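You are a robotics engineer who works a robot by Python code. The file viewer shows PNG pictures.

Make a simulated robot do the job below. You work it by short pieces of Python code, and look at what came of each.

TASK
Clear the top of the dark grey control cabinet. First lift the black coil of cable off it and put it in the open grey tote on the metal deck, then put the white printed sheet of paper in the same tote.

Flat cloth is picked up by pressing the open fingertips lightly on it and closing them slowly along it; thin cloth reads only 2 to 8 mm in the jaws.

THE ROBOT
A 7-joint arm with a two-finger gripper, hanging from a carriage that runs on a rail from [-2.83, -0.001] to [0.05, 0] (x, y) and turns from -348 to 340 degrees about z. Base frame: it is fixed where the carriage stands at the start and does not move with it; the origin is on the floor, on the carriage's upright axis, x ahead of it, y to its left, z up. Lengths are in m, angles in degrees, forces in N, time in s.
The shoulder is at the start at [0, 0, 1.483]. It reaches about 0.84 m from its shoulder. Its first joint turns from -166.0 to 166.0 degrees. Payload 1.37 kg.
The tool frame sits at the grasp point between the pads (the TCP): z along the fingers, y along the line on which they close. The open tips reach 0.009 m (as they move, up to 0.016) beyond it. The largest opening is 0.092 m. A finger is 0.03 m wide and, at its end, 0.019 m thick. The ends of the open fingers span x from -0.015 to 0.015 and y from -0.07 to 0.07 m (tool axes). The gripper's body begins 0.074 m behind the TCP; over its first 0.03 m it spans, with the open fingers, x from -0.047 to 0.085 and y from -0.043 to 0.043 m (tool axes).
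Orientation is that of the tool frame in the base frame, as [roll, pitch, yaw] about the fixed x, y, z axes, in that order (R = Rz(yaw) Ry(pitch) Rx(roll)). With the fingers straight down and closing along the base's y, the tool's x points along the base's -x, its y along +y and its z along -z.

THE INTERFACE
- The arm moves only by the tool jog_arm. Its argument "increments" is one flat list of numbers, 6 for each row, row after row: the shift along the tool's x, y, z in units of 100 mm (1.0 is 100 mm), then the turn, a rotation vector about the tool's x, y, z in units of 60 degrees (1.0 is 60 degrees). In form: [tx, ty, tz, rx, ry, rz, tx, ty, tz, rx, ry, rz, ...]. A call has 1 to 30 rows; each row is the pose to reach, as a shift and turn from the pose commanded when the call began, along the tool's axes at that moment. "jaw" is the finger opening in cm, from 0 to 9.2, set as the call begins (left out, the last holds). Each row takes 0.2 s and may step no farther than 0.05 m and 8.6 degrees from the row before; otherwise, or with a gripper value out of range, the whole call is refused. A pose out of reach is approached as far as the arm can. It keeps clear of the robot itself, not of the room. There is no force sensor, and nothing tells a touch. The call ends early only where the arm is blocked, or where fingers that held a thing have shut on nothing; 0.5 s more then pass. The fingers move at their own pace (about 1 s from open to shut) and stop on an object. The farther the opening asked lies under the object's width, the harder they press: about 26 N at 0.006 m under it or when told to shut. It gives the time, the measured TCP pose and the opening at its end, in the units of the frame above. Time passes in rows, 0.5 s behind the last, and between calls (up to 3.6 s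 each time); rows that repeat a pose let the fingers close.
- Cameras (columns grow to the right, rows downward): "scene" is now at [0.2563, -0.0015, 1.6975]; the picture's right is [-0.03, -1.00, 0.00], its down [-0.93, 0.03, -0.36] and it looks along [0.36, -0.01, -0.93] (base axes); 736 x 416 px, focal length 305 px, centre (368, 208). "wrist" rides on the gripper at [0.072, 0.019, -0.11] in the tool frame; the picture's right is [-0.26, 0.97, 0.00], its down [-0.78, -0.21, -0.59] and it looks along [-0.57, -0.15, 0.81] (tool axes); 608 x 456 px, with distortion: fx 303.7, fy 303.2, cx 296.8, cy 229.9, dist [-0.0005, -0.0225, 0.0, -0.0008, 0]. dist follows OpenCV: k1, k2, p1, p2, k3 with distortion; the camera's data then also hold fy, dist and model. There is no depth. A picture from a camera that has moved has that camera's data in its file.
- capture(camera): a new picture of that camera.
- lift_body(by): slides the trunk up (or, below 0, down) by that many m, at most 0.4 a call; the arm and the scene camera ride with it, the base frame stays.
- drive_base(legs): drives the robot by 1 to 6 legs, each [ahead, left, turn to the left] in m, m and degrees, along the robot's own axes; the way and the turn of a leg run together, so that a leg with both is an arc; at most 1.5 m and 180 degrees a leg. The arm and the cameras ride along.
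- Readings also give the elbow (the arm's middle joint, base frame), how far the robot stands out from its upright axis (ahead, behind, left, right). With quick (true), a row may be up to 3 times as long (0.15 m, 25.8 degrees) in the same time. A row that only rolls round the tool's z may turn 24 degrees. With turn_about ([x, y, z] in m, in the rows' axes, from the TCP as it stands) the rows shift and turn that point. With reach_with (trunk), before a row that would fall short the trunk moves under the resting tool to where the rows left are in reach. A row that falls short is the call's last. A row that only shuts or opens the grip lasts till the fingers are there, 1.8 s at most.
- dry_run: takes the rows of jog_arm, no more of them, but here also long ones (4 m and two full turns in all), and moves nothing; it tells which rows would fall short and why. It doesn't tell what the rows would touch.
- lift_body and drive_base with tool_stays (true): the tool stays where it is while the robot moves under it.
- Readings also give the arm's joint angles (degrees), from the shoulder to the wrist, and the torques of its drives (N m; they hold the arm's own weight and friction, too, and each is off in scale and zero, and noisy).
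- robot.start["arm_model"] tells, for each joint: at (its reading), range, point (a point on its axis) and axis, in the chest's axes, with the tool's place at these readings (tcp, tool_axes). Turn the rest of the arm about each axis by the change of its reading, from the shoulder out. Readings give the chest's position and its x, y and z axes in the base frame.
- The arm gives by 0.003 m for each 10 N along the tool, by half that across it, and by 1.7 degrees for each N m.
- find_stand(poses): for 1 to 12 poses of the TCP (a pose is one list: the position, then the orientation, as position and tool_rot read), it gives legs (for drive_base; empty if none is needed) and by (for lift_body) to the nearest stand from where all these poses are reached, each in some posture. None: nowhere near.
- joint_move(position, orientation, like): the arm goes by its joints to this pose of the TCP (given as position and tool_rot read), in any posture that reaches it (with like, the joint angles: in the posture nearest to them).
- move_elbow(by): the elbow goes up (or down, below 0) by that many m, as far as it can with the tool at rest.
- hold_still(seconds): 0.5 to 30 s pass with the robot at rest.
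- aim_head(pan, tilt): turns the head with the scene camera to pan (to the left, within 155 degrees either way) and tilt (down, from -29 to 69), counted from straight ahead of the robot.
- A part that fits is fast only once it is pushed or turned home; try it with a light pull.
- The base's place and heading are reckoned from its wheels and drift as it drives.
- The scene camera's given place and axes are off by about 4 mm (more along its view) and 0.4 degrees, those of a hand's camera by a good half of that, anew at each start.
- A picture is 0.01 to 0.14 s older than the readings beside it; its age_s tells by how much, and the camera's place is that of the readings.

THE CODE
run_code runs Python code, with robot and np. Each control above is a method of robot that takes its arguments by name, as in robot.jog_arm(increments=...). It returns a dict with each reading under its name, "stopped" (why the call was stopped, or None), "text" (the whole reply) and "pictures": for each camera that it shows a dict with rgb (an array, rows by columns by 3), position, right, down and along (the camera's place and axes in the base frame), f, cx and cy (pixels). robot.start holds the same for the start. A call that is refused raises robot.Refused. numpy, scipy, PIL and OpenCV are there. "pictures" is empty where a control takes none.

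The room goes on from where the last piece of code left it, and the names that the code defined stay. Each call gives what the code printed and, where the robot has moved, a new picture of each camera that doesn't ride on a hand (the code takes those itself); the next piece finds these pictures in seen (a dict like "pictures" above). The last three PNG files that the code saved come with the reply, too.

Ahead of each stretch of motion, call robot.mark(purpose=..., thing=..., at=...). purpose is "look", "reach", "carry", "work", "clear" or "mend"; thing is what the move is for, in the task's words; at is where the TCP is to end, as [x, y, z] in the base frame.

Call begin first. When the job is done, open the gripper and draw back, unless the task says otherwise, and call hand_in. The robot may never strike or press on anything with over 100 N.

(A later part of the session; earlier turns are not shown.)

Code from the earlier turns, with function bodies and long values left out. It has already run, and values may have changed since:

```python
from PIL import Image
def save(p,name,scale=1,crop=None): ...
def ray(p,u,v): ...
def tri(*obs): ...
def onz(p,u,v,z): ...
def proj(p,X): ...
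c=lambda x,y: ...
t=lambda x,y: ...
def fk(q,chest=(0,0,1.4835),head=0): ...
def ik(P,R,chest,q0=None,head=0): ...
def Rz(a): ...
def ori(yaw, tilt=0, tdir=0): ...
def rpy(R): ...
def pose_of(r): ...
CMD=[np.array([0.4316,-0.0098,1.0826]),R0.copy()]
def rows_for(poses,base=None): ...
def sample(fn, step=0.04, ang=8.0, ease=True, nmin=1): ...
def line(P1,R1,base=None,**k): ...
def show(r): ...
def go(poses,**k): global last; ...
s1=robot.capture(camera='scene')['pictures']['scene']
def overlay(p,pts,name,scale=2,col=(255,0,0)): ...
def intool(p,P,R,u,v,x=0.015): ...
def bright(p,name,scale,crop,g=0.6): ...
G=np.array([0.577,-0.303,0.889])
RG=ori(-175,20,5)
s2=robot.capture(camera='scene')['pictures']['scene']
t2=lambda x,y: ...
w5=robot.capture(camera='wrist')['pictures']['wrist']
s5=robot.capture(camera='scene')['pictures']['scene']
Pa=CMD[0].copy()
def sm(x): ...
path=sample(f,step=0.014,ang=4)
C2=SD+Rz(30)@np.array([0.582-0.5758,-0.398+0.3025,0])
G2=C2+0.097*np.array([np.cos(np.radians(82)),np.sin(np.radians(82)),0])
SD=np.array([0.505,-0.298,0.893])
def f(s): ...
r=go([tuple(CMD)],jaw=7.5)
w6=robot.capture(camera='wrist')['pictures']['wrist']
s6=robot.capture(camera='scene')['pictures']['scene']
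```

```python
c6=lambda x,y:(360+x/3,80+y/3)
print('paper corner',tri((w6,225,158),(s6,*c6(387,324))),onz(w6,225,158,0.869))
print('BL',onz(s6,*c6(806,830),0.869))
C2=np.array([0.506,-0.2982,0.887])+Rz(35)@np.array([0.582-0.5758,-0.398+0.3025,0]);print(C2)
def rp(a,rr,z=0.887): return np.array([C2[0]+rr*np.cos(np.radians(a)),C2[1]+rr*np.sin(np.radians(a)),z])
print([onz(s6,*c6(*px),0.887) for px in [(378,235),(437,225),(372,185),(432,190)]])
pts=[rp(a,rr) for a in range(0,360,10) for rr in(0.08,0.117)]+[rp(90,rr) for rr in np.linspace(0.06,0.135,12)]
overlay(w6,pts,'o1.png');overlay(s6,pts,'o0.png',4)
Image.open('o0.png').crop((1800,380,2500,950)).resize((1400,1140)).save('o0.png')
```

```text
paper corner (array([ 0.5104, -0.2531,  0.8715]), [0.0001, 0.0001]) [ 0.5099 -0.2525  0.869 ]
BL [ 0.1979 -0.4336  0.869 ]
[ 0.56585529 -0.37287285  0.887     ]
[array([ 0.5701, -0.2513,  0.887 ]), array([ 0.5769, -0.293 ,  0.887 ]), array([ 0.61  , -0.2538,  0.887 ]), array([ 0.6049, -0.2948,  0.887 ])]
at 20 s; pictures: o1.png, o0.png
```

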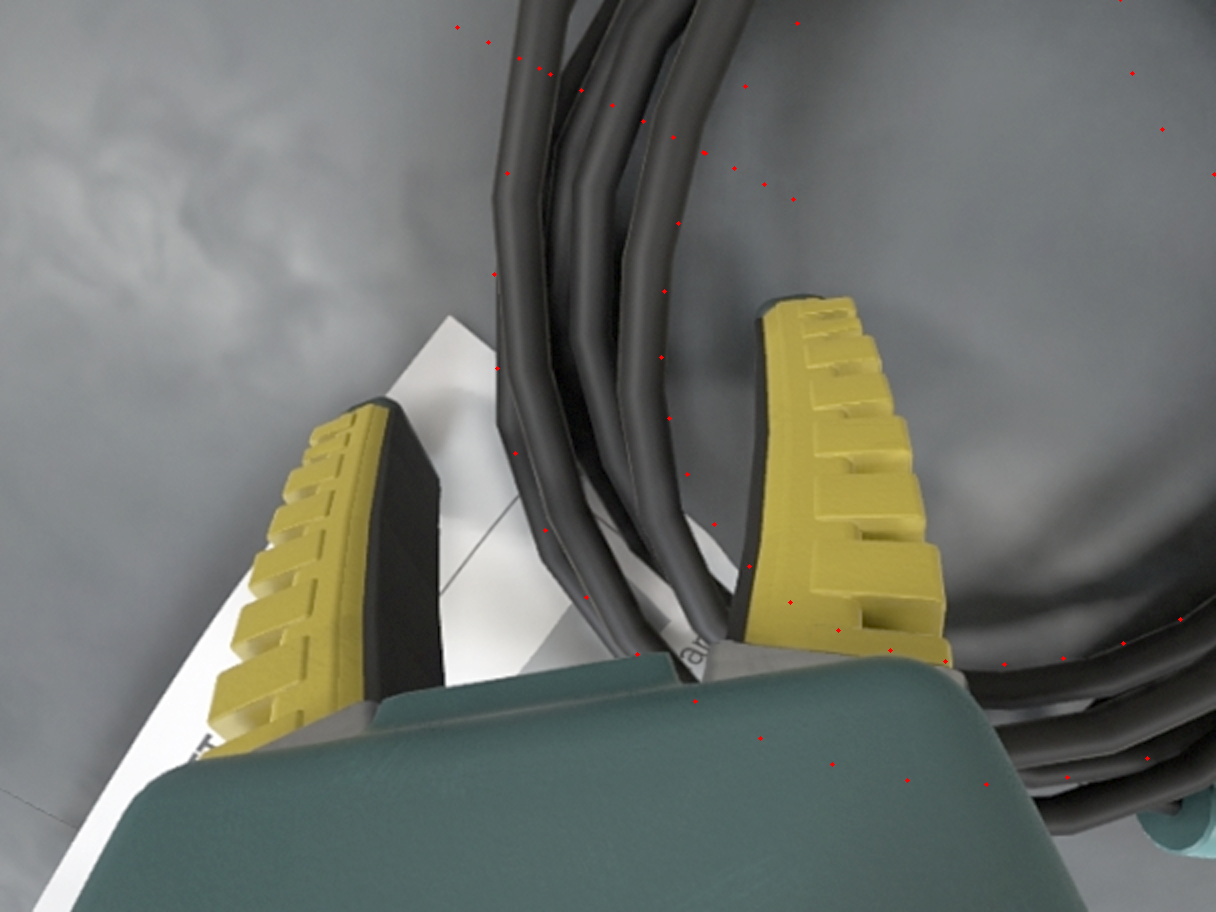

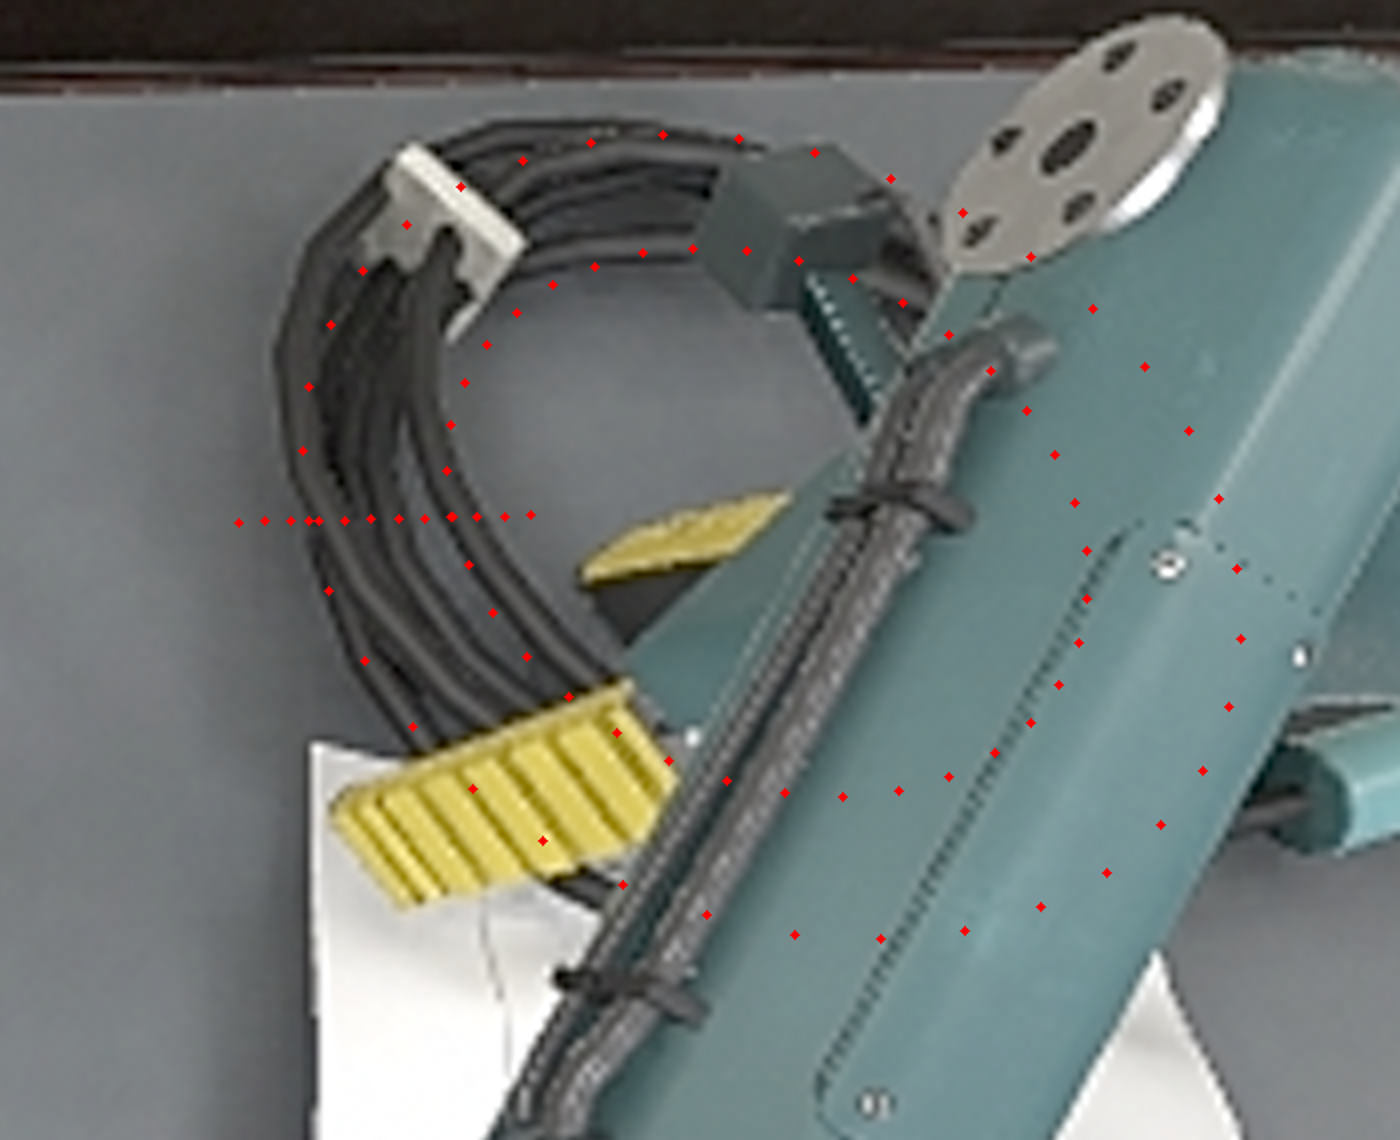

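```python
G2=np.array([0.566,-0.2735,0.889]);RG2=ori(-169,15,11)
Pa=CMD[0].copy()
def f(s):
    h=sm((s-0.08)/0.84)
    P=Pa+(G2-Pa)*h+np.array([-0.37,0.93,0])*0.005*4*h*(1-h)+[0,0,0.014*np.sin(np.pi*s)**0.7 if 0<s<1 else 0]
    return P,ori(-140-29*h,20-5*h,40-29*h)
robot.mark(purpose='mend',thing='black coil of cable',at=G2.tolist())
r=go(sample(f,step=0.014,ang=6))
w7=robot.capture(camera='wrist')['pictures']['wrist']
bright(w7,'w7.png',2,None,0.8)
```

```text
{'stopped': None, 'clock': 22.0, 'position': [0.5655, -0.2736, 0.8882], 'tool_rot': [-180.0, -15.0, 11.1], 'gripper_width': 0.0751, 'joint angles': [23.4, 58.4, 2.0, 41.1, 8.5, -89.0, 146.1], 'joint torques': [0.28, 20.48, 13.13, 8.13, -0.8, 0.09, 0.01], 'elbow': [0.2598, -0.1134, 1.0895], 'chest position': [-0.0014, 0.0009, 1.2168], 'trunk travel left (down, up)': [-0.252, 0.408]}
at 22 s; pictures: scene, w7.png
```

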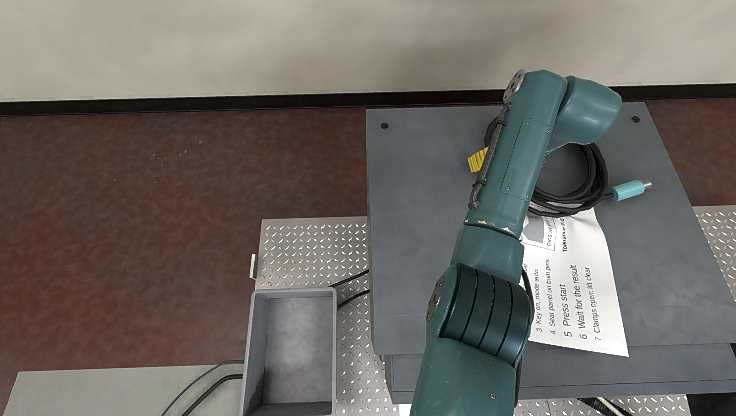

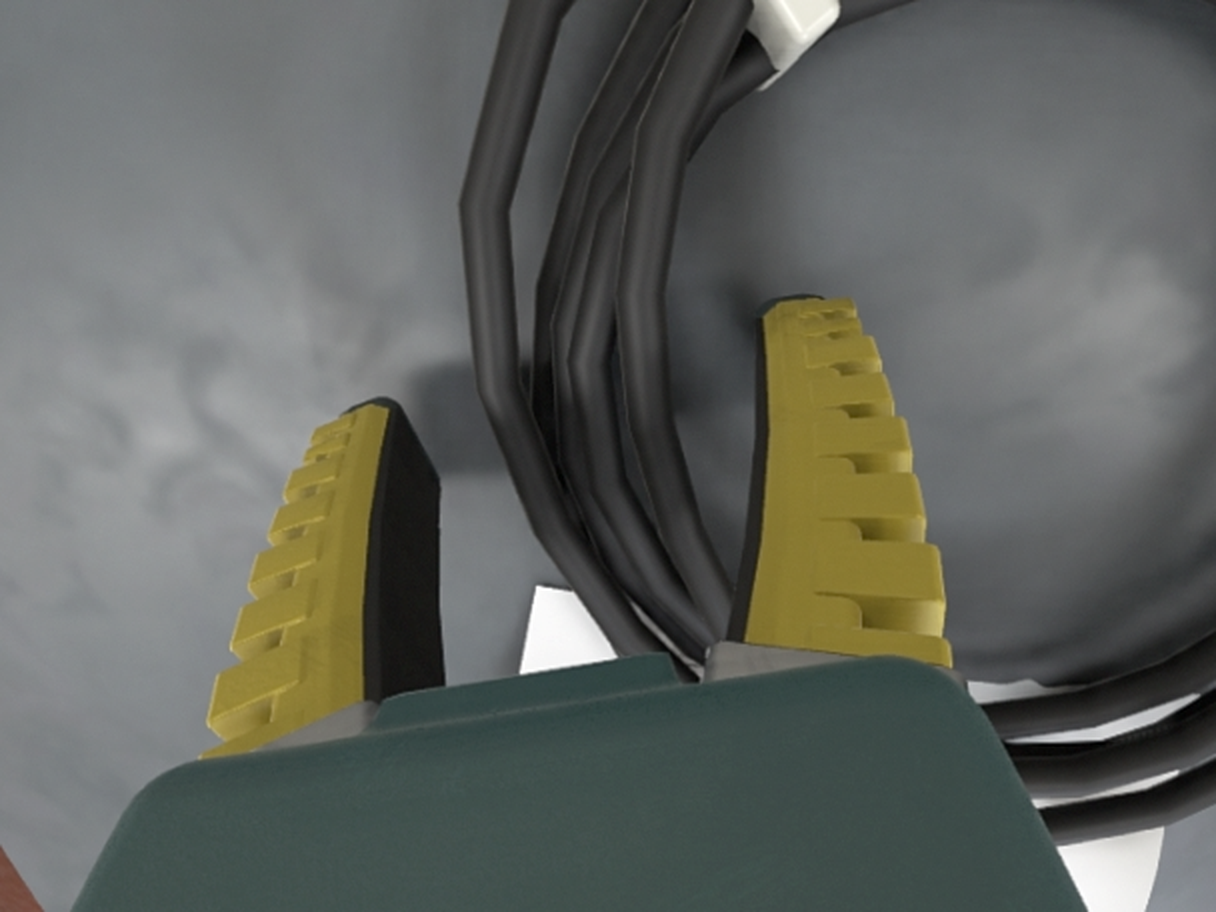

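```python
s7=robot.capture(camera='scene')['pictures']['scene']
PLUG=onz(s7,651.5,184.5,0.877);print('plug',PLUG)
r=go([tuple(CMD)],jaw=0)
Pg,Rg=pose_of(r)
robot.mark(purpose='carry',thing='black coil of cable',at=[0.09,0.21,0.2])
if r['gripper_width']>0.015:
    r=go(line(G2+[0,0.004,0.11],RG2,step=0.02))
w8=robot.capture(camera='wrist')['pictures']['wrist']
s8=robot.capture(camera='scene')['pictures']['scene']
bright(w8,'w8.png',2,None,0.8)
```

```text
plug [ 0.5067 -0.5783  0.877 ]
{'stopped': None, 'clock': 22.9, 'position': [0.5646, -0.274, 0.8887], 'tool_rot': [180.0, -14.9, 10.9], 'gripper_width': 0.026, 'joint angles': [23.4, 58.2, 2.2, 41.4, 8.4, -89.3, 146.6], 'joint torques': [0.39, 19.83, 11.96, 7.22, -0.45, 0.51, -0.01], 'elbow': [0.2615, -0.1134, 1.0891], 'chest position': [-0.0014, 0.0009, 1.2169], 'trunk travel left (down, up)': [-0.252, 0.408]}
{'stopped': None, 'clock': 25.1, 'position': [0.5646, -0.2699, 0.9976], 'tool_rot': [-179.5, -15.0, 10.6], 'gripper_width': 0.0298, 'joint angles': [23.1, 61.9, 9.6, 44.2, 9.0, -103.3, 149.2], 'joint torques': [0.86, 24.43, 15.64, 9.67, -1.29, 0.67, -0.17], 'elbow': [0.2738, -0.1151, 1.1257], 'chest position': [-0.0015, 0.0011, 1.2168], 'trunk travel left (down, up)': [-0.252, 0.408]}
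at 25 s; pictures: scene, w8.png
```

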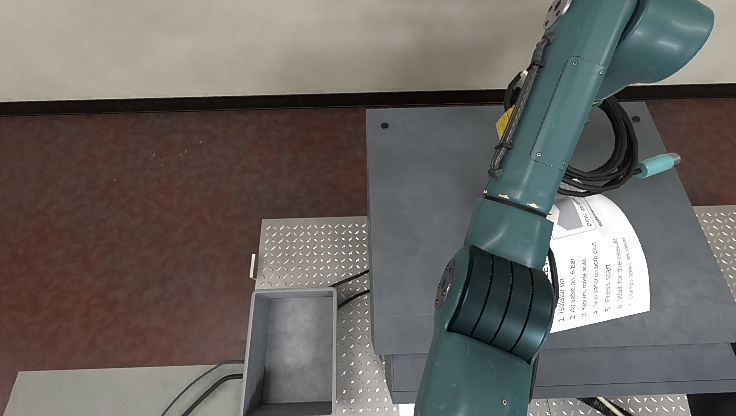

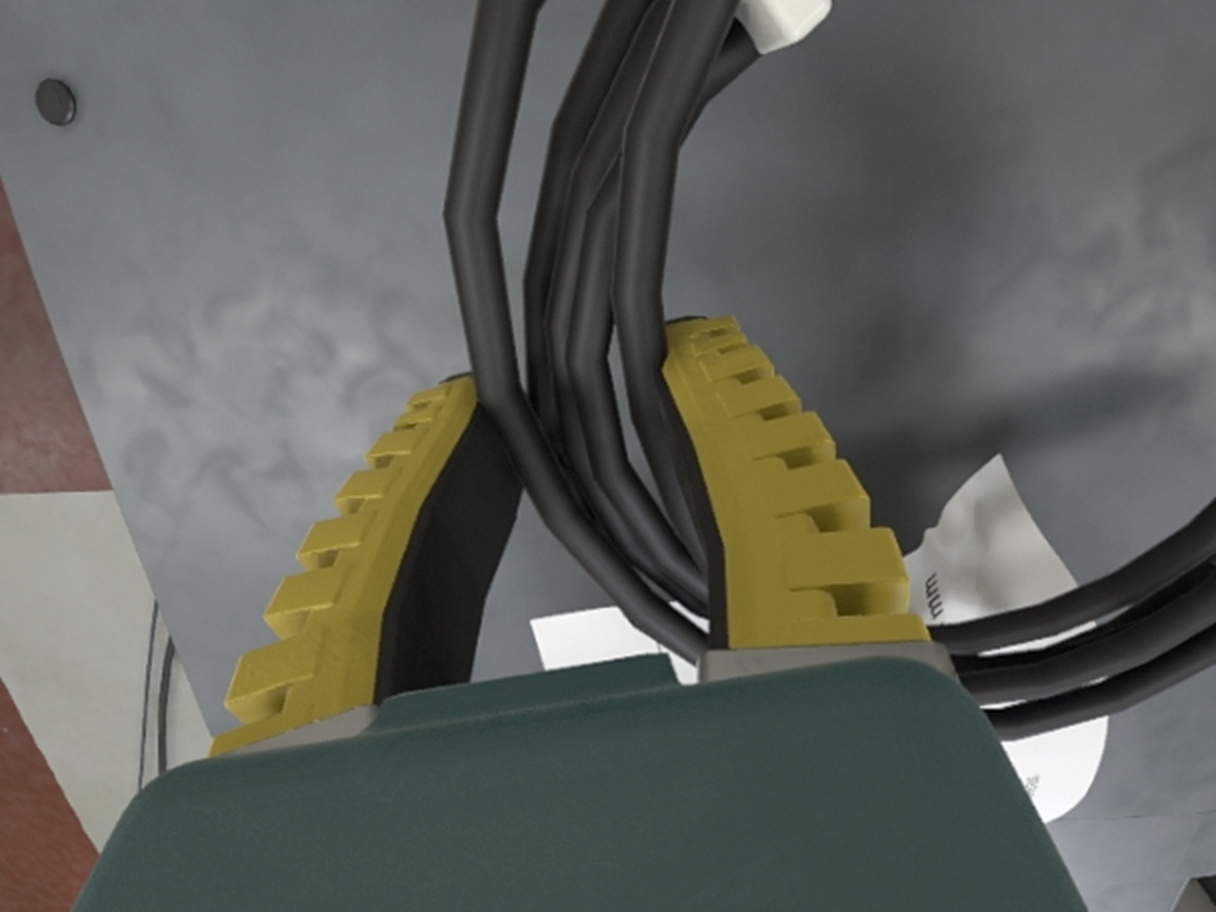

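```python
w9=robot.capture(camera='wrist')['pictures']['wrist']
rr=robot.capture(camera='scene');s9=rr['pictures']['scene'];print(rr['clock'],rr['gripper_width'])
bright(w9,'w9.png',4,(250,190,608,456),0.9);bright(s9,'s9.png',5,(490,90,700,345),1.0);bright(s7,'s7.png',5,(490,110,700,365),1.0)
```

```text
Traceback (most recent call last):
  File "code19", line 3, in <module>
    rr=robot.capture(camera='scene');s9=rr['pictures']['scene'];print(rr['clock'],rr['gripper_width'])
                                                                      ~~^^^^^^^^^
KeyError: 'clock'
at 26 s; pictures: none, as the robot has not moved
```

```python
bright(w9,'w9.png',4,(250,190,608,456),0.9);bright(s9,'s9.png',5,(490,90,700,345),1.0);bright(s7,'s7.png',5,(490,110,700,365),1.0)
```

```text
at 26 s; pictures: w9.png, s9.png, s7.png
```

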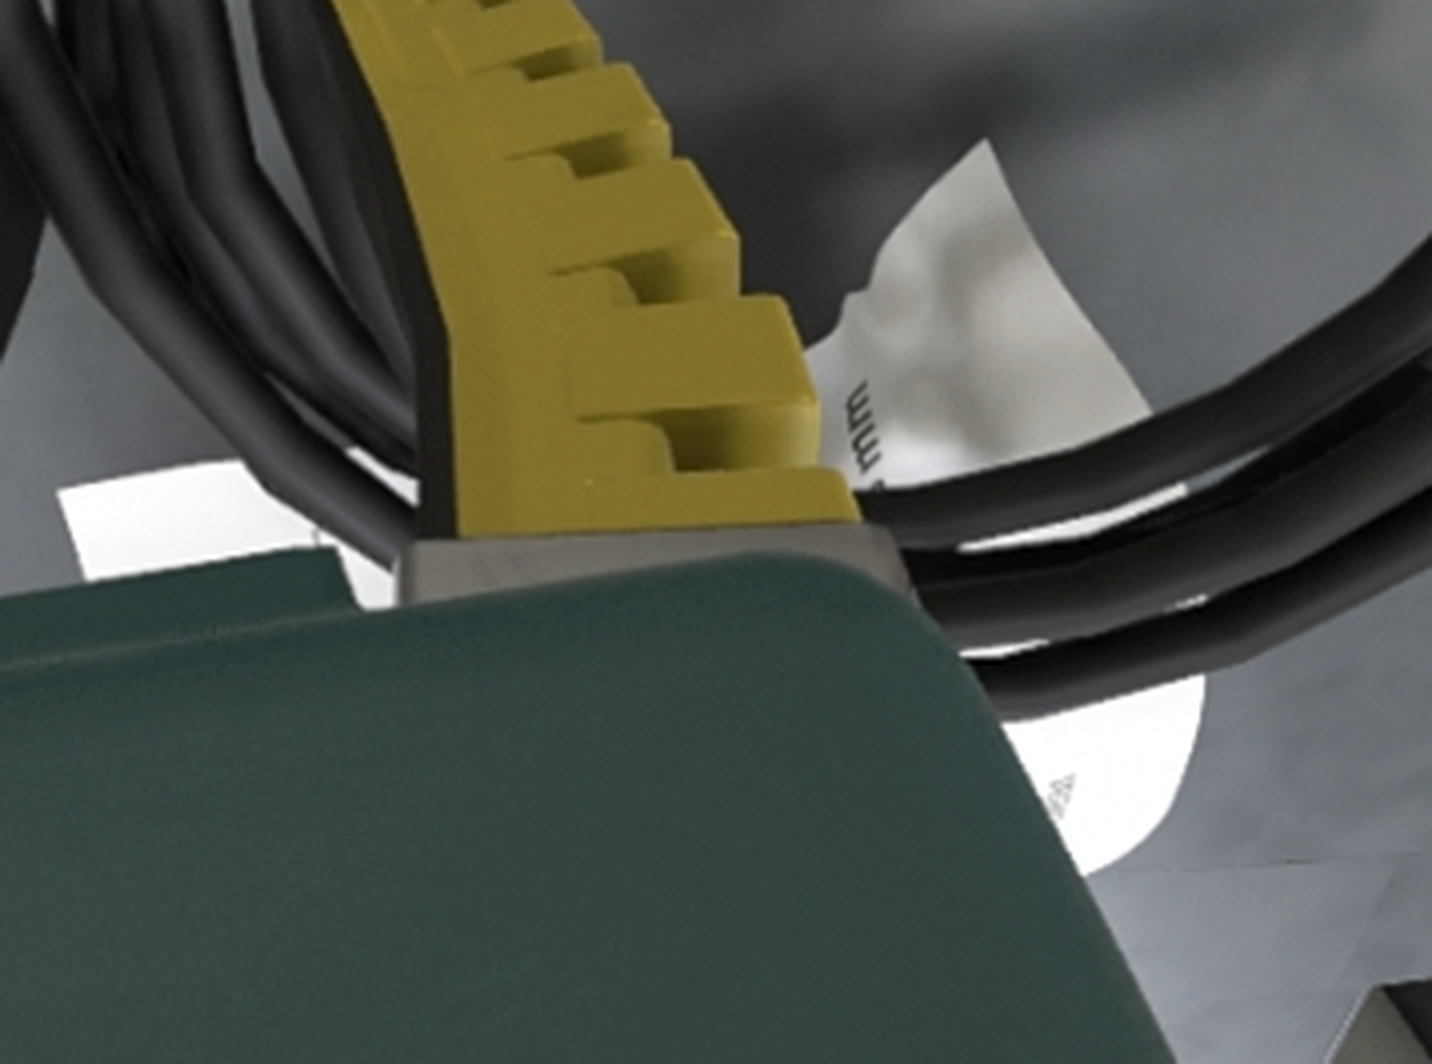

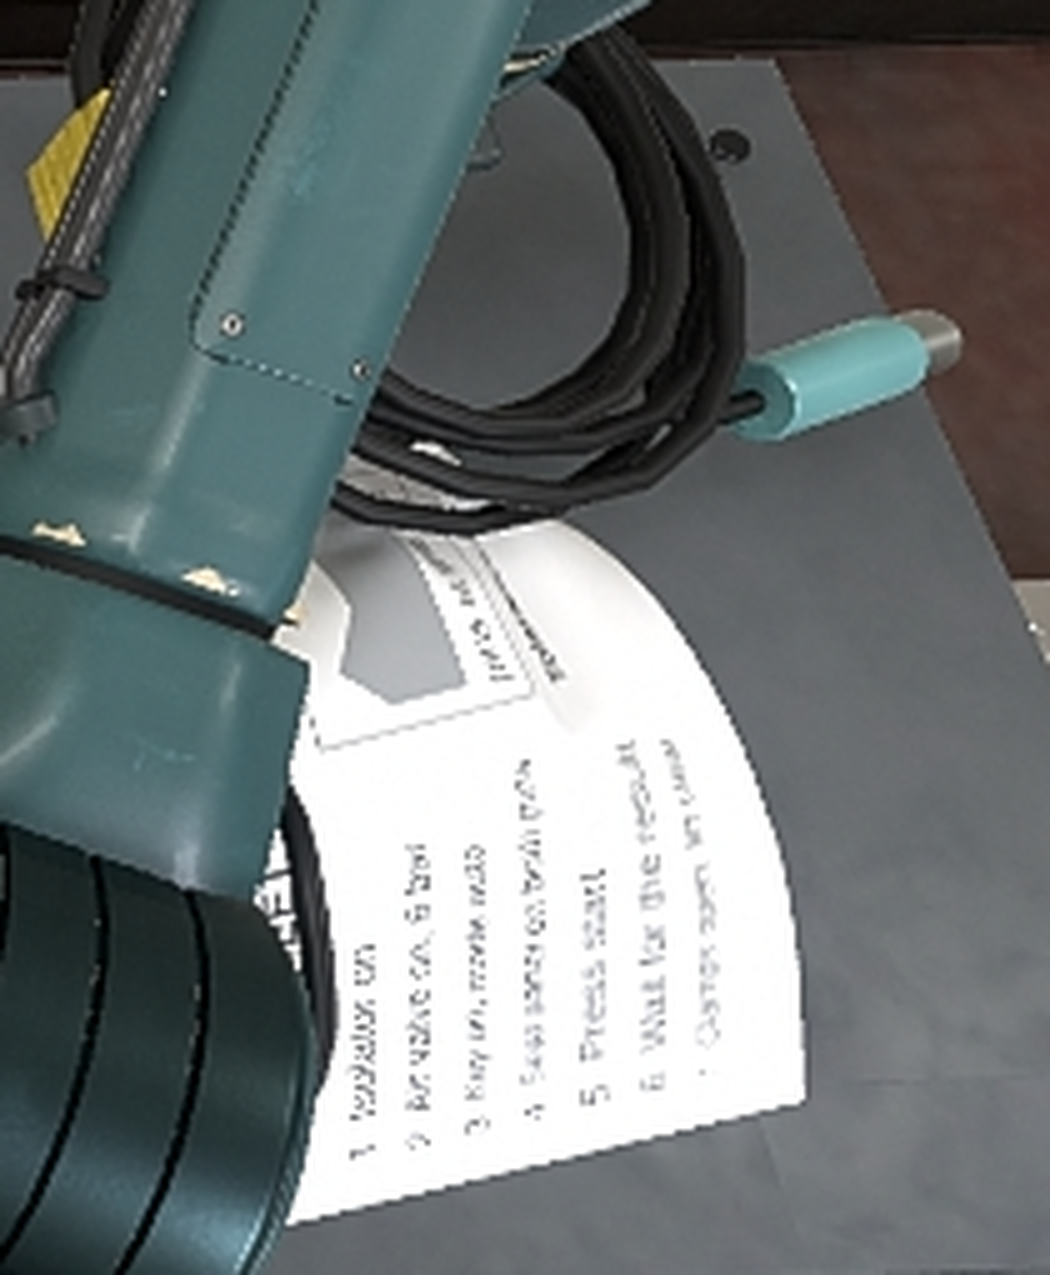

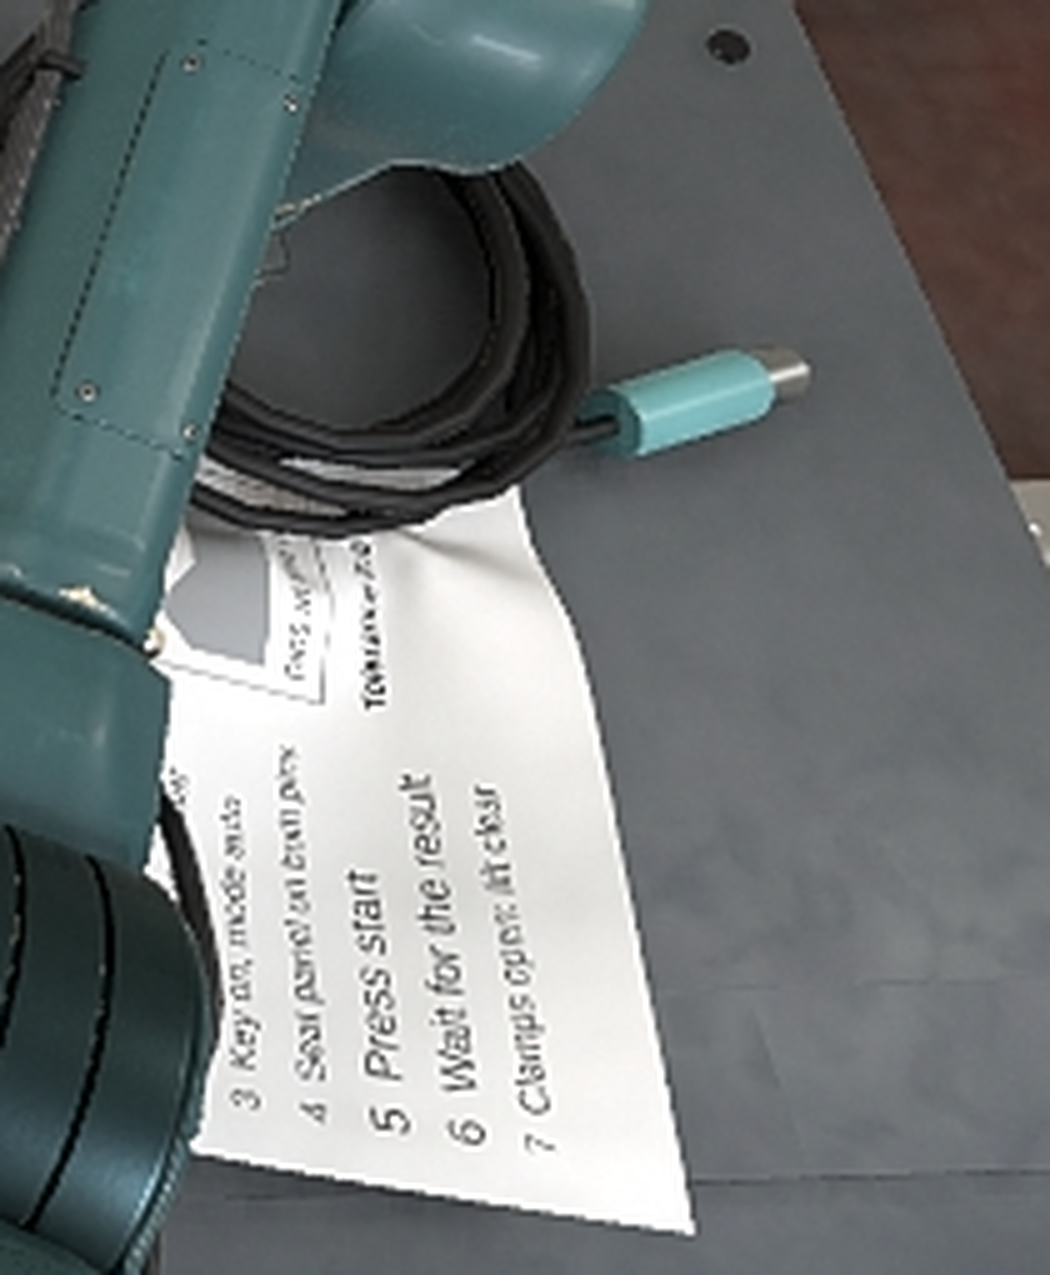

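```python
cw=lambda x,y:(250+x/4,190+y/4); cs=lambda x,y:(490+x/5,90+y/5)
for z in (0.868,0.9,0.93,0.96):
    print(z,'BR',onz(w9,*cw(988,140),z),(proj(s9,onz(w9,*cw(988,140),z))-[490,90])*5,'TR',onz(w9,*cw(58,491),z),'mm',onz(w9,*cw(860,420),z),(proj(s9,onz(w9,*cw(860,420),z))-[490,90])*5,'BL',onz(s9,*cs(805,1100),z))
print('result',tri((w9,*cw(1068,778)),(s9,*cs(627,745))))
for z in (0.94,0.96,0.98): print(onz(s9,*cs(958,338),z))
```

```text
0.868 BR [ 0.5037 -0.4283  0.868 ] [425.56440473 496.88875466] TR [ 0.4157 -0.2144  0.868 ] mm [ 0.4327 -0.4108  0.868 ] [430.67717814 664.07181296] BL [ 0.2694 -0.4978  0.868 ]
0.9 BR [ 0.5167 -0.4097  0.9   ] [421.07222351 433.23750631] TR [ 0.4397 -0.2225  0.9   ] mm [ 0.4546 -0.3943  0.9   ] [425.29047314 582.60127697] BL [ 0.2686 -0.4696  0.9   ]
0.93 BR [ 0.5289 -0.3922  0.93  ] [416.32299756 368.40063299] TR [ 0.4622 -0.2301  0.93  ] mm [ 0.4751 -0.3788  0.93  ] [419.78526887 500.36487526] BL [ 0.2679 -0.4431  0.93  ]
0.96 BR [ 0.5411 -0.3746  0.96  ] [410.88353813 297.93342965] TR [ 0.4847 -0.2377  0.96  ] mm [ 0.4956 -0.3634  0.96  ] [414.13539121 411.6878102 ] BL [ 0.2672 -0.4167  0.96  ]
result (array([ 0.3842, -0.4319,  0.9263]), [0.0034, 0.0034])
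[ 0.5308 -0.5877  0.94  ]
[ 0.5196 -0.5638  0.96  ]
[ 0.5084 -0.5399  0.98  ]
at 26 s; pictures: none, as the robot has not moved
```

```python
SD2=np.array([0.586,-0.248,0.8915])
Pa=CMD[0].copy()
def f(s):
    h=np.sin(min(s/0.75,1)*np.pi/2)
    return Pa+(SD2-Pa)*np.array([h,h,s]),RG2
path=sample(f,step=0.016)
print(robot.dry_run(increments=rows_for(path))['text'])
robot.mark(purpose='mend',thing='black coil of cable',at=SD2.tolist())
r=go(path)
r=go([tuple(CMD)],jaw=7.0)
w10=robot.capture(camera='wrist')['pictures']['wrist']
s10=robot.capture(camera='scene')['pictures']['scene']
bright(w10,'w10.png',2,None,0.8);bright(s10,'s10.png',4,(430,80,700,380),1.0)
```

```text
every row is in reach
{'stopped': None, 'clock': 27.9, 'position': [0.5865, -0.2487, 0.892], 'tool_rot': [179.1, -14.5, 11.3], 'gripper_width': 0.0258, 'joint angles': [20.0, 60.5, 2.9, 36.9, 6.7, -87.3, 149.3], 'joint torques': [1.91, 21.35, 13.94, 8.89, -1.31, 0.42, 0.09], 'elbow': [0.2727, -0.099, 1.0996], 'chest position': [0.0006, -0.0011, 1.213], 'trunk travel left (down, up)': [-0.252, 0.408]}
{'stopped': None, 'clock': 28.8, 'position': [0.5853, -0.248, 0.8911], 'tool_rot': [179.8, -14.8, 11.2], 'gripper_width': 0.0702, 'joint angles': [20.3, 61.2, 2.4, 36.0, 7.5, -86.9, 148.9], 'joint torques': [0.67, 21.12, 12.9, 7.82, -0.77, 0.18, 0.05], 'elbow': [0.2724, -0.1026, 1.0987], 'chest position': [0.0007, -0.0014, 1.213], 'trunk travel left (down, up)': [-0.252, 0.408]}
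at 29 s; pictures: scene, w10.png, s10.png
```

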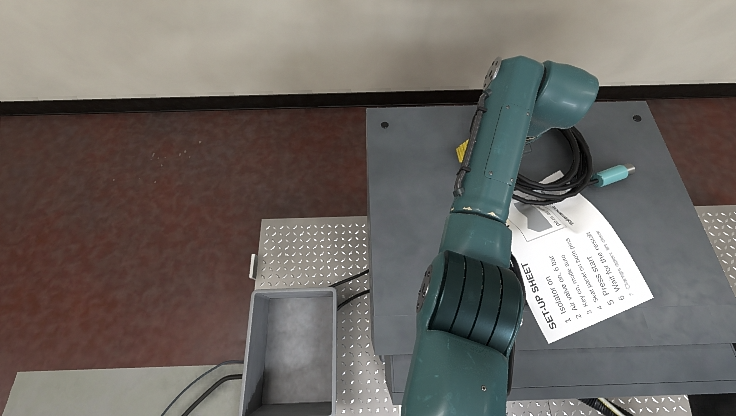

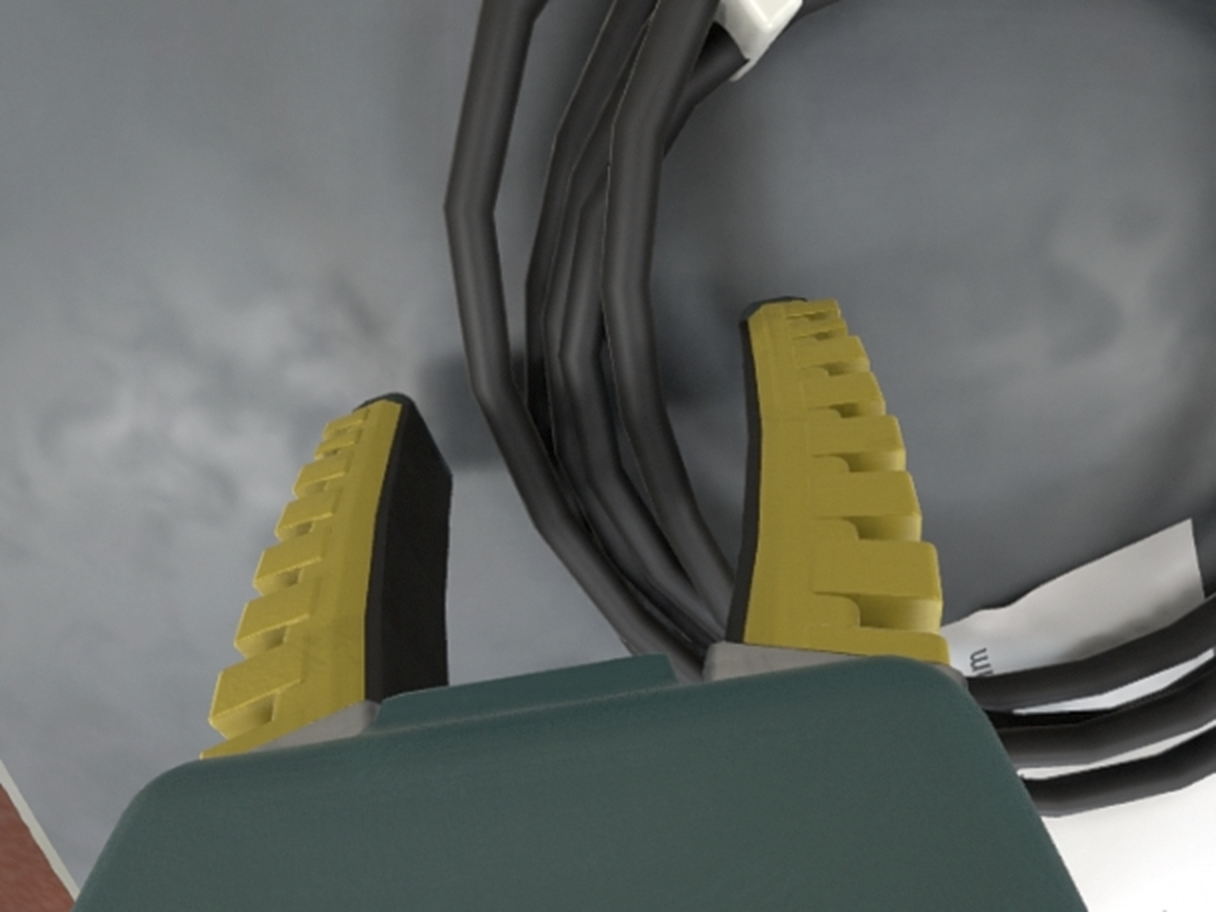

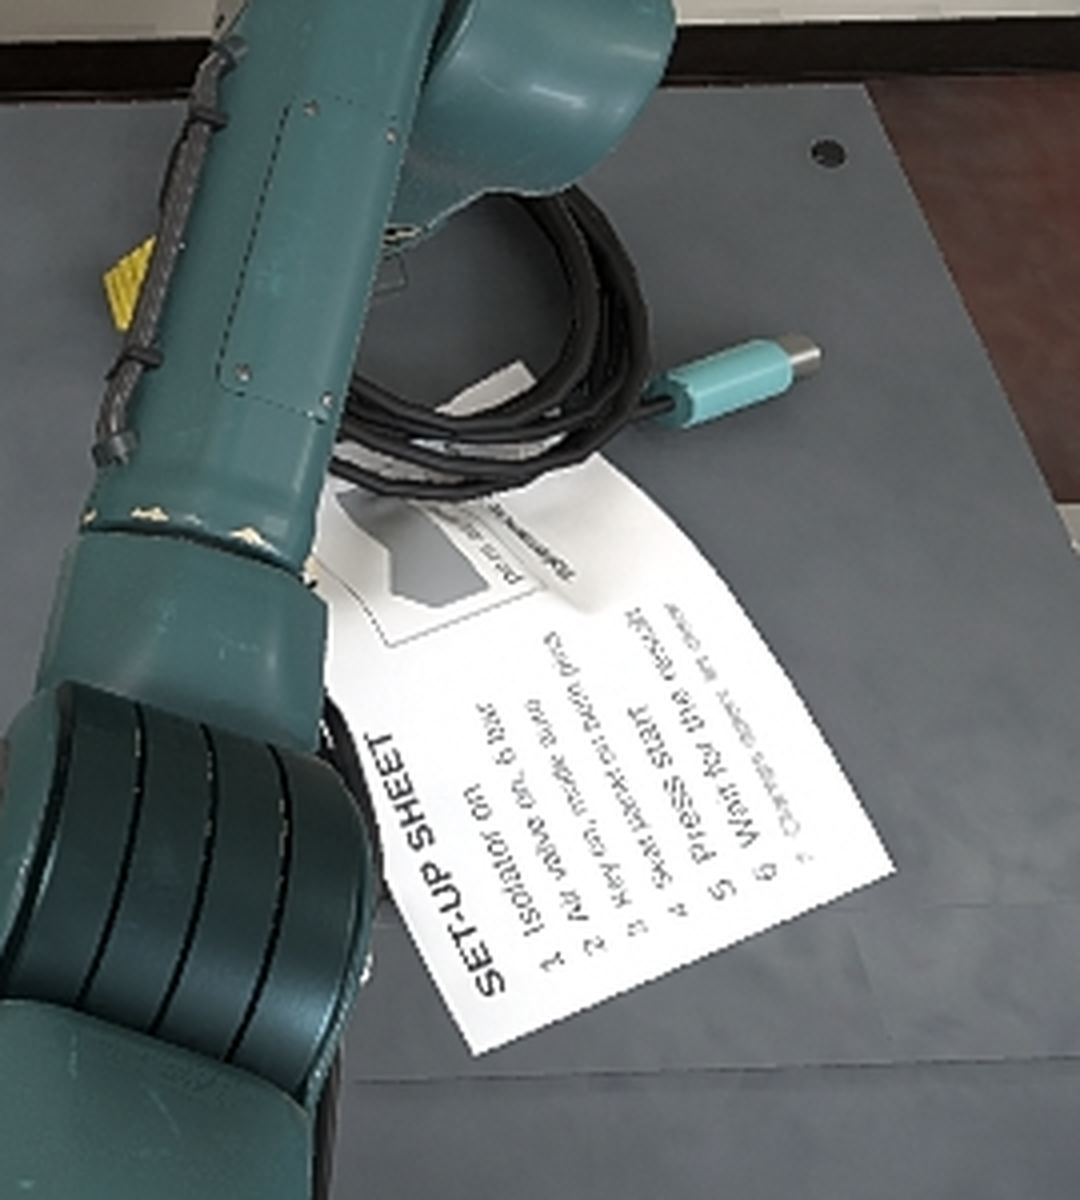

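```python
c10=lambda x,y:(430+x/4,80+y/4)
TL=onz(s10,*c10(475,1056),0.868);BL=onz(s10,*c10(897,871),0.868);BR=onz(s10,*c10(521,362),0.868)
print(TL,BL,BR,TL+BR-BL,np.linalg.norm(TL-BL),np.linalg.norm(BR-BL),(TL+BR)/2)
print(tri((s10,*c10(521,362)),(w10,595.5,259.5)))
print('apex',onz(s10,*c10(400,455),0.868),'plug',onz(s10,*c10(820,353),0.877))
for P,R in [([0.40,-0.345,0.882],ori(-160,0,0)),([0.40,-0.345,0.882],ori(-160,5,20)),([0.32,-0.27,0.882],ori(-160,5,20)),([0.32,-0.27,0.882],ori(-169,15,11)),([0.32,-0.27,0.93],ori(-169,15,11)),([0.40,-0.345,0.95],ori(-169,15,11))]:
    k=ik(np.array(P),R,(0,0,1.213),r['joint angles']);print(k[:3],k[3][2:4])
```

```text
[ 0.2208 -0.3039  0.868 ] [ 0.29   -0.5082  0.868 ] [ 0.5462 -0.4069  0.868 ] [ 0.477  -0.2026  0.868 ] 0.2157014835368547 0.27549978221407007 [ 0.3835 -0.3554  0.868 ]
(array([ 0.5467, -0.407 ,  0.8658]), [0.0012, 0.0012])
apex [ 0.4956 -0.3329  0.868 ] plug [ 0.5425 -0.5542  0.877 ]
(array([  34.2,   38.5,   14.5,   59.7,   -0. , -112.7,  125.8]), 0.0, 0.0) [[ 0.08  -0.054  1.091]
 [ 0.2   -0.136  1.025]]
(array([  36. ,   35.8,   15.5,   63.7,    4.5, -112.2,  125.8]), 0.0, 0.0) [[ 0.074 -0.054  1.087]
 [ 0.19  -0.138  1.017]]
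(array([  34.1,   -7.6,   64.3,   61.2,    4.5, -115. ,  127.9]), 0.0, 0.0) [[-0.017  0.012  1.058]
 [ 0.107 -0.072  1.003]]
(array([  38. ,   -5.9,   48.7,   82.7,   12.5, -115. ,  137.3]), 0.0, 0.0) [[-0.013  0.01   1.058]
 [ 0.091 -0.071  0.967]]
(array([  38. ,  -13.9,   74.4,   65. ,   12.5, -115. ,  137.3]), 0.0, 0.0) [[-0.029  0.023  1.062]
 [ 0.091 -0.071  1.015]]
(array([  39.2,   26.7,   37.2,   61.4,   12.7, -115. ,  136.2]), 0.0, 0.0) [[ 0.054 -0.044  1.074]
 [ 0.175 -0.142  1.037]]
at 29 s; pictures: none, as the robot has not moved
```

```python
from scipy.interpolate import BSpline
def spline(ctrl,deg=2):
    ctrl=np.array(ctrl,float);n=len(ctrl);deg=min(deg,n-1)
    return BSpline(np.r_[[0]*deg,np.linspace(0,1,n-deg+1),[1]*deg],ctrl,deg)
PP=np.array([0.405,-0.362,0.884])
Pa=CMD[0].copy()
sp=spline([Pa,Pa+[-0.005,0,0.065],PP+[0,0,0.075],PP+[0,0,0.012]])
path=sample(lambda s:(sp(s),RG2),step=0.03)+[(PP+[0,0,d],RG2) for d in (0.006,0.003,0)]
d=robot.dry_run(increments=rows_for(path+[(PP+np.array([-0.09,-0.01,0])*k/3,RG2) for k in(1,2,3)]+[(PP+[-0.085,-0.01,0.04],RG2)]))['text'];print(d)
if d.startswith('every'):
    robot.mark(purpose='mend',thing='white printed sheet of paper',at=PP.tolist())
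    r=go(path)
    w11=robot.capture(camera='wrist')['pictures']['wrist'];bright(w11,'w11.png',2,None,1.2)
```

```text
every row is in reach
{'stopped': None, 'clock': 32.1, 'position': [0.4045, -0.3622, 0.884], 'tool_rot': [179.8, -15.0, 11.0], 'gripper_width': 0.0702, 'joint angles': [40.3, 32.7, 17.1, 67.5, 12.2, -107.3, 133.3], 'joint torques': [0.61, 16.71, 12.31, 7.38, -0.61, 0.07, 0.01], 'elbow': [0.1699, -0.1455, 1.0099], 'chest position': [0.0008, -0.0015, 1.213], 'trunk travel left (down, up)': [-0.252, 0.408]}
at 32 s; pictures: scene, w11.png
```

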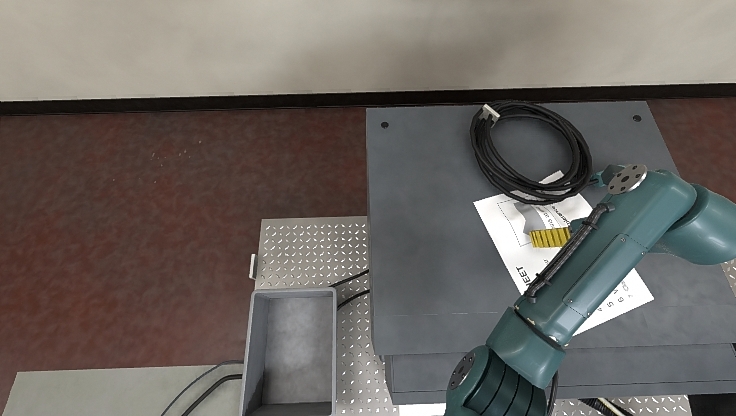

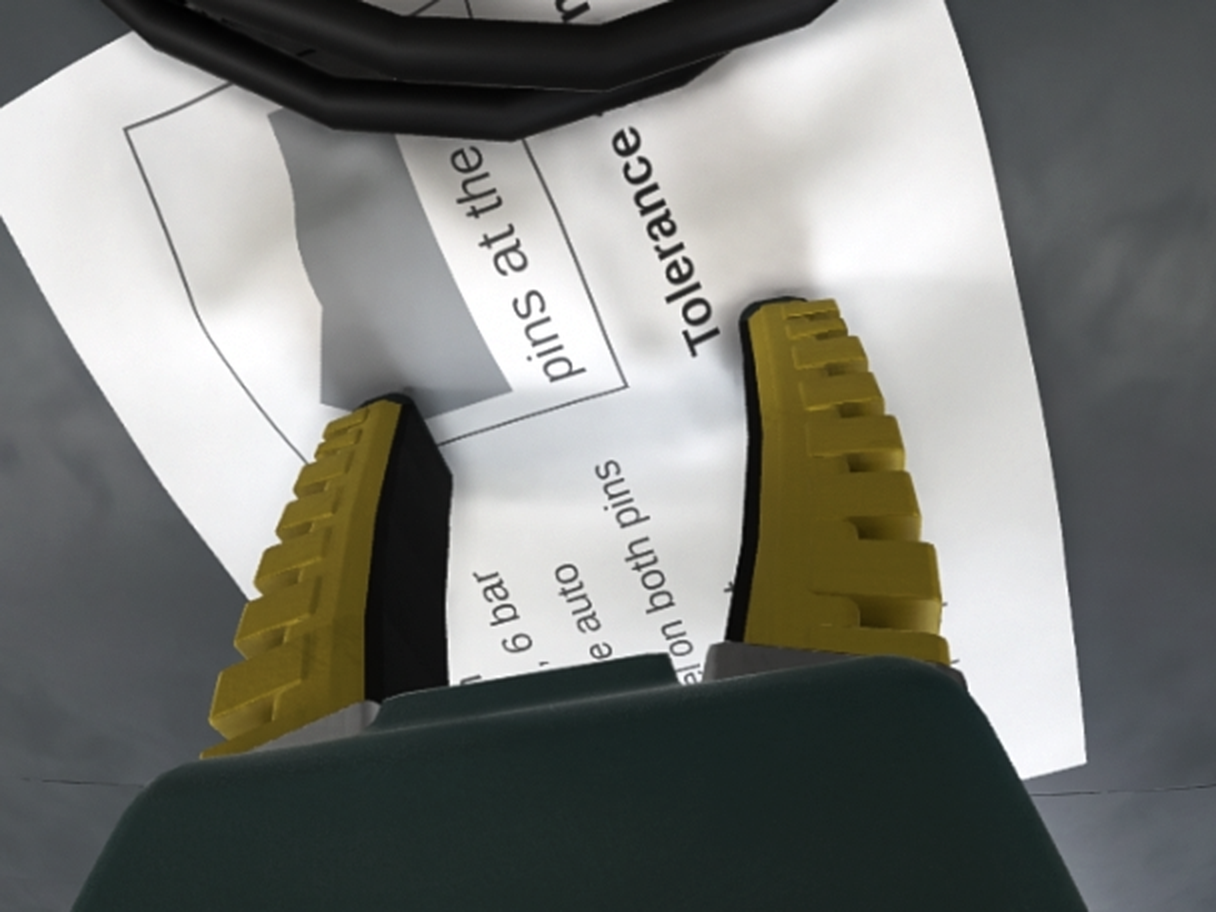

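```python
s11=robot.capture(camera='scene')['pictures']['scene']
print(tri((s10,*c10(897,871)),(w11,543,381.5)))
PP=PP-[0,0,0.003]
r=go([(PP,RG2)])
```

```text
(array([ 0.2899, -0.5042,  0.8686]), [0.0026, 0.0026])
{'stopped': None, 'clock': 32.8, 'position': [0.4062, -0.3625, 0.8825], 'tool_rot': [179.9, -15.0, 11.0], 'gripper_width': 0.0711, 'joint angles': [40.3, 32.7, 17.0, 67.2, 12.2, -107.1, 133.2], 'joint torques': [0.88, 15.79, 10.58, 6.4, -0.59, 0.32, -0.05], 'elbow': [0.1699, -0.1455, 1.0099], 'chest position': [0.0007, -0.0014, 1.213], 'trunk travel left (down, up)': [-0.252, 0.408]}
at 33 s; pictures: scene
```

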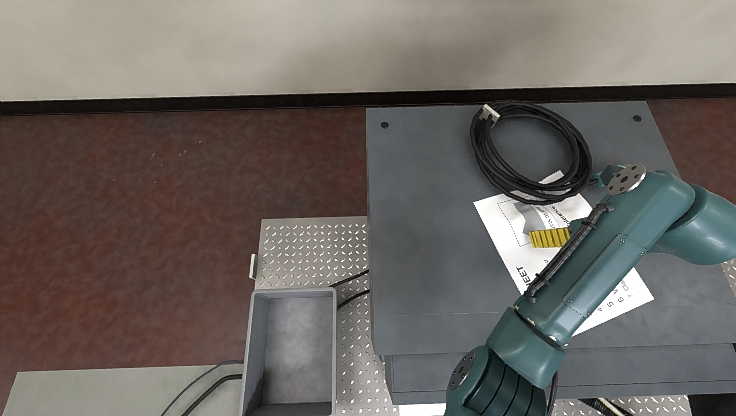

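```python
PP=PP-[0,0,0.0015]
PE=PP+[-0.09,-0.008,0]
robot.mark(purpose='mend',thing='white printed sheet of paper',at=PE.tolist())
r=go([(PP,RG2)]+line((PP+PE)/2,RG2,base=[PP,RG2],step=0.009))
w12=robot.capture(camera='wrist')['pictures']['wrist'];bright(w12,'w12.png',2,None,1.0)
```

```text
{'stopped': None, 'clock': 34.8, 'position': [0.363, -0.3663, 0.8814], 'tool_rot': [179.9, -15.2, 11.1], 'gripper_width': 0.0711, 'joint angles': [44.2, 26.0, 20.4, 74.2, 13.4, -111.2, 130.7], 'joint torques': [2.03, 12.3, 9.37, 5.89, -1.16, -0.56, -0.11], 'elbow': [0.1466, -0.144, 0.9889], 'chest position': [0.0006, -0.0, 1.2143], 'trunk travel left (down, up)': [-0.252, 0.408]}
at 35 s; pictures: scene, w12.png
```

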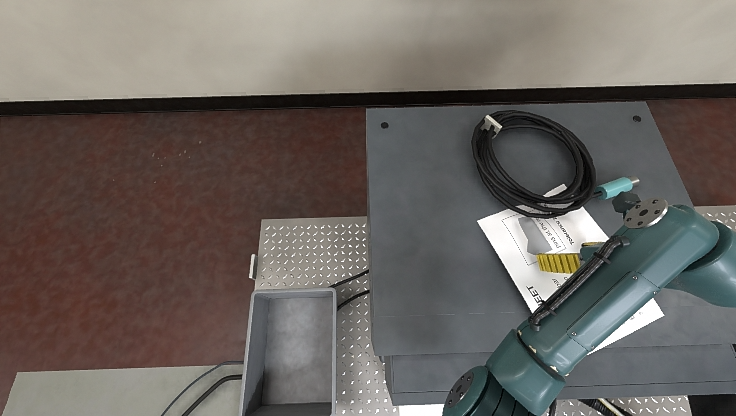

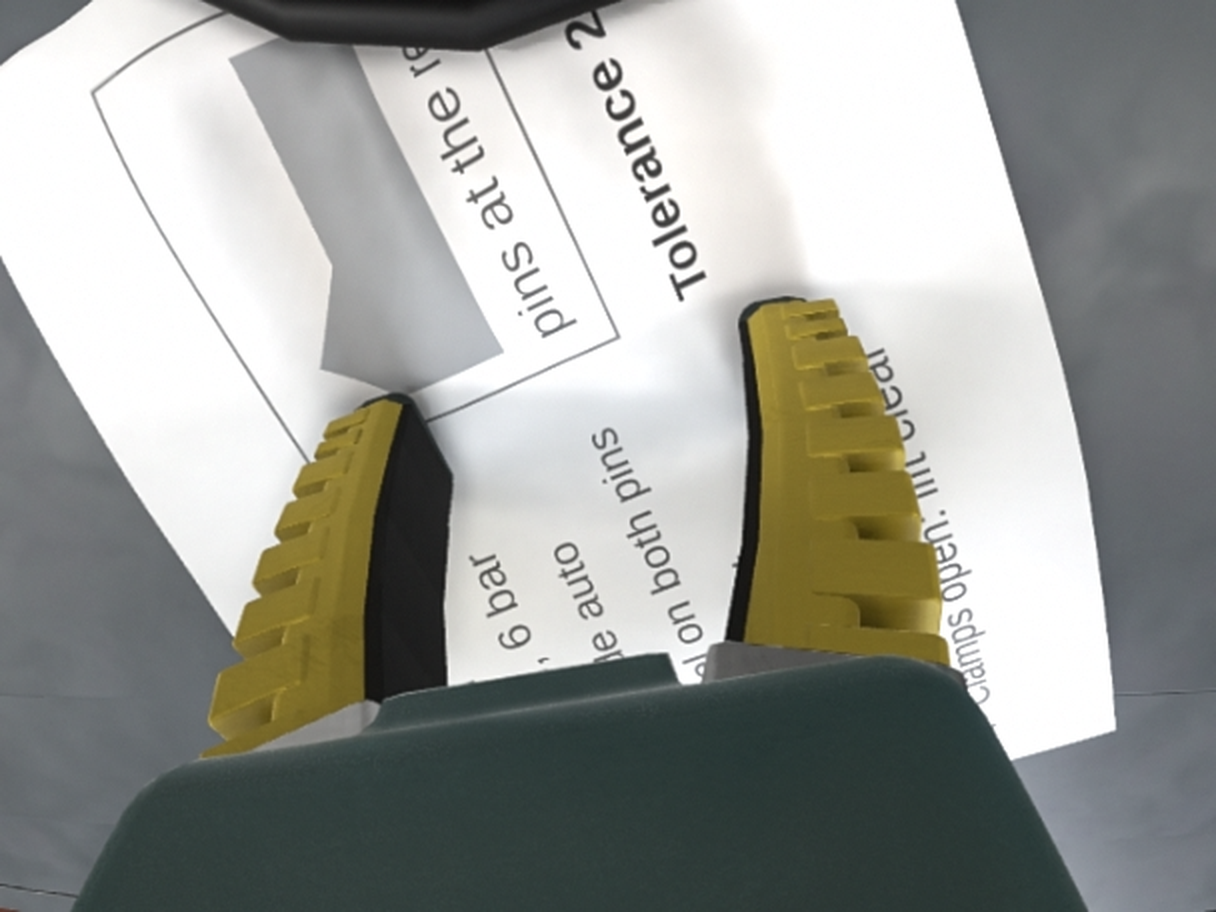

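```python
def avg(cam,n=6):
    ps=[robot.capture(camera=cam)['pictures'][cam] for _ in range(n)]
    p=dict(ps[-1]);p['rgb']=np.mean([np.asarray(q['rgb'],float) for q in ps],0);return p
s12=avg('scene')
bright(s11,'a.png',8,(462,92,612,242),0.7);bright(s12,'b.png',8,(466,104,616,254),0.7);bright(w11,'c.png',3,(0,0,500,160),0.6)
```

```text
at 37 s; pictures: a.png, b.png, c.png
```

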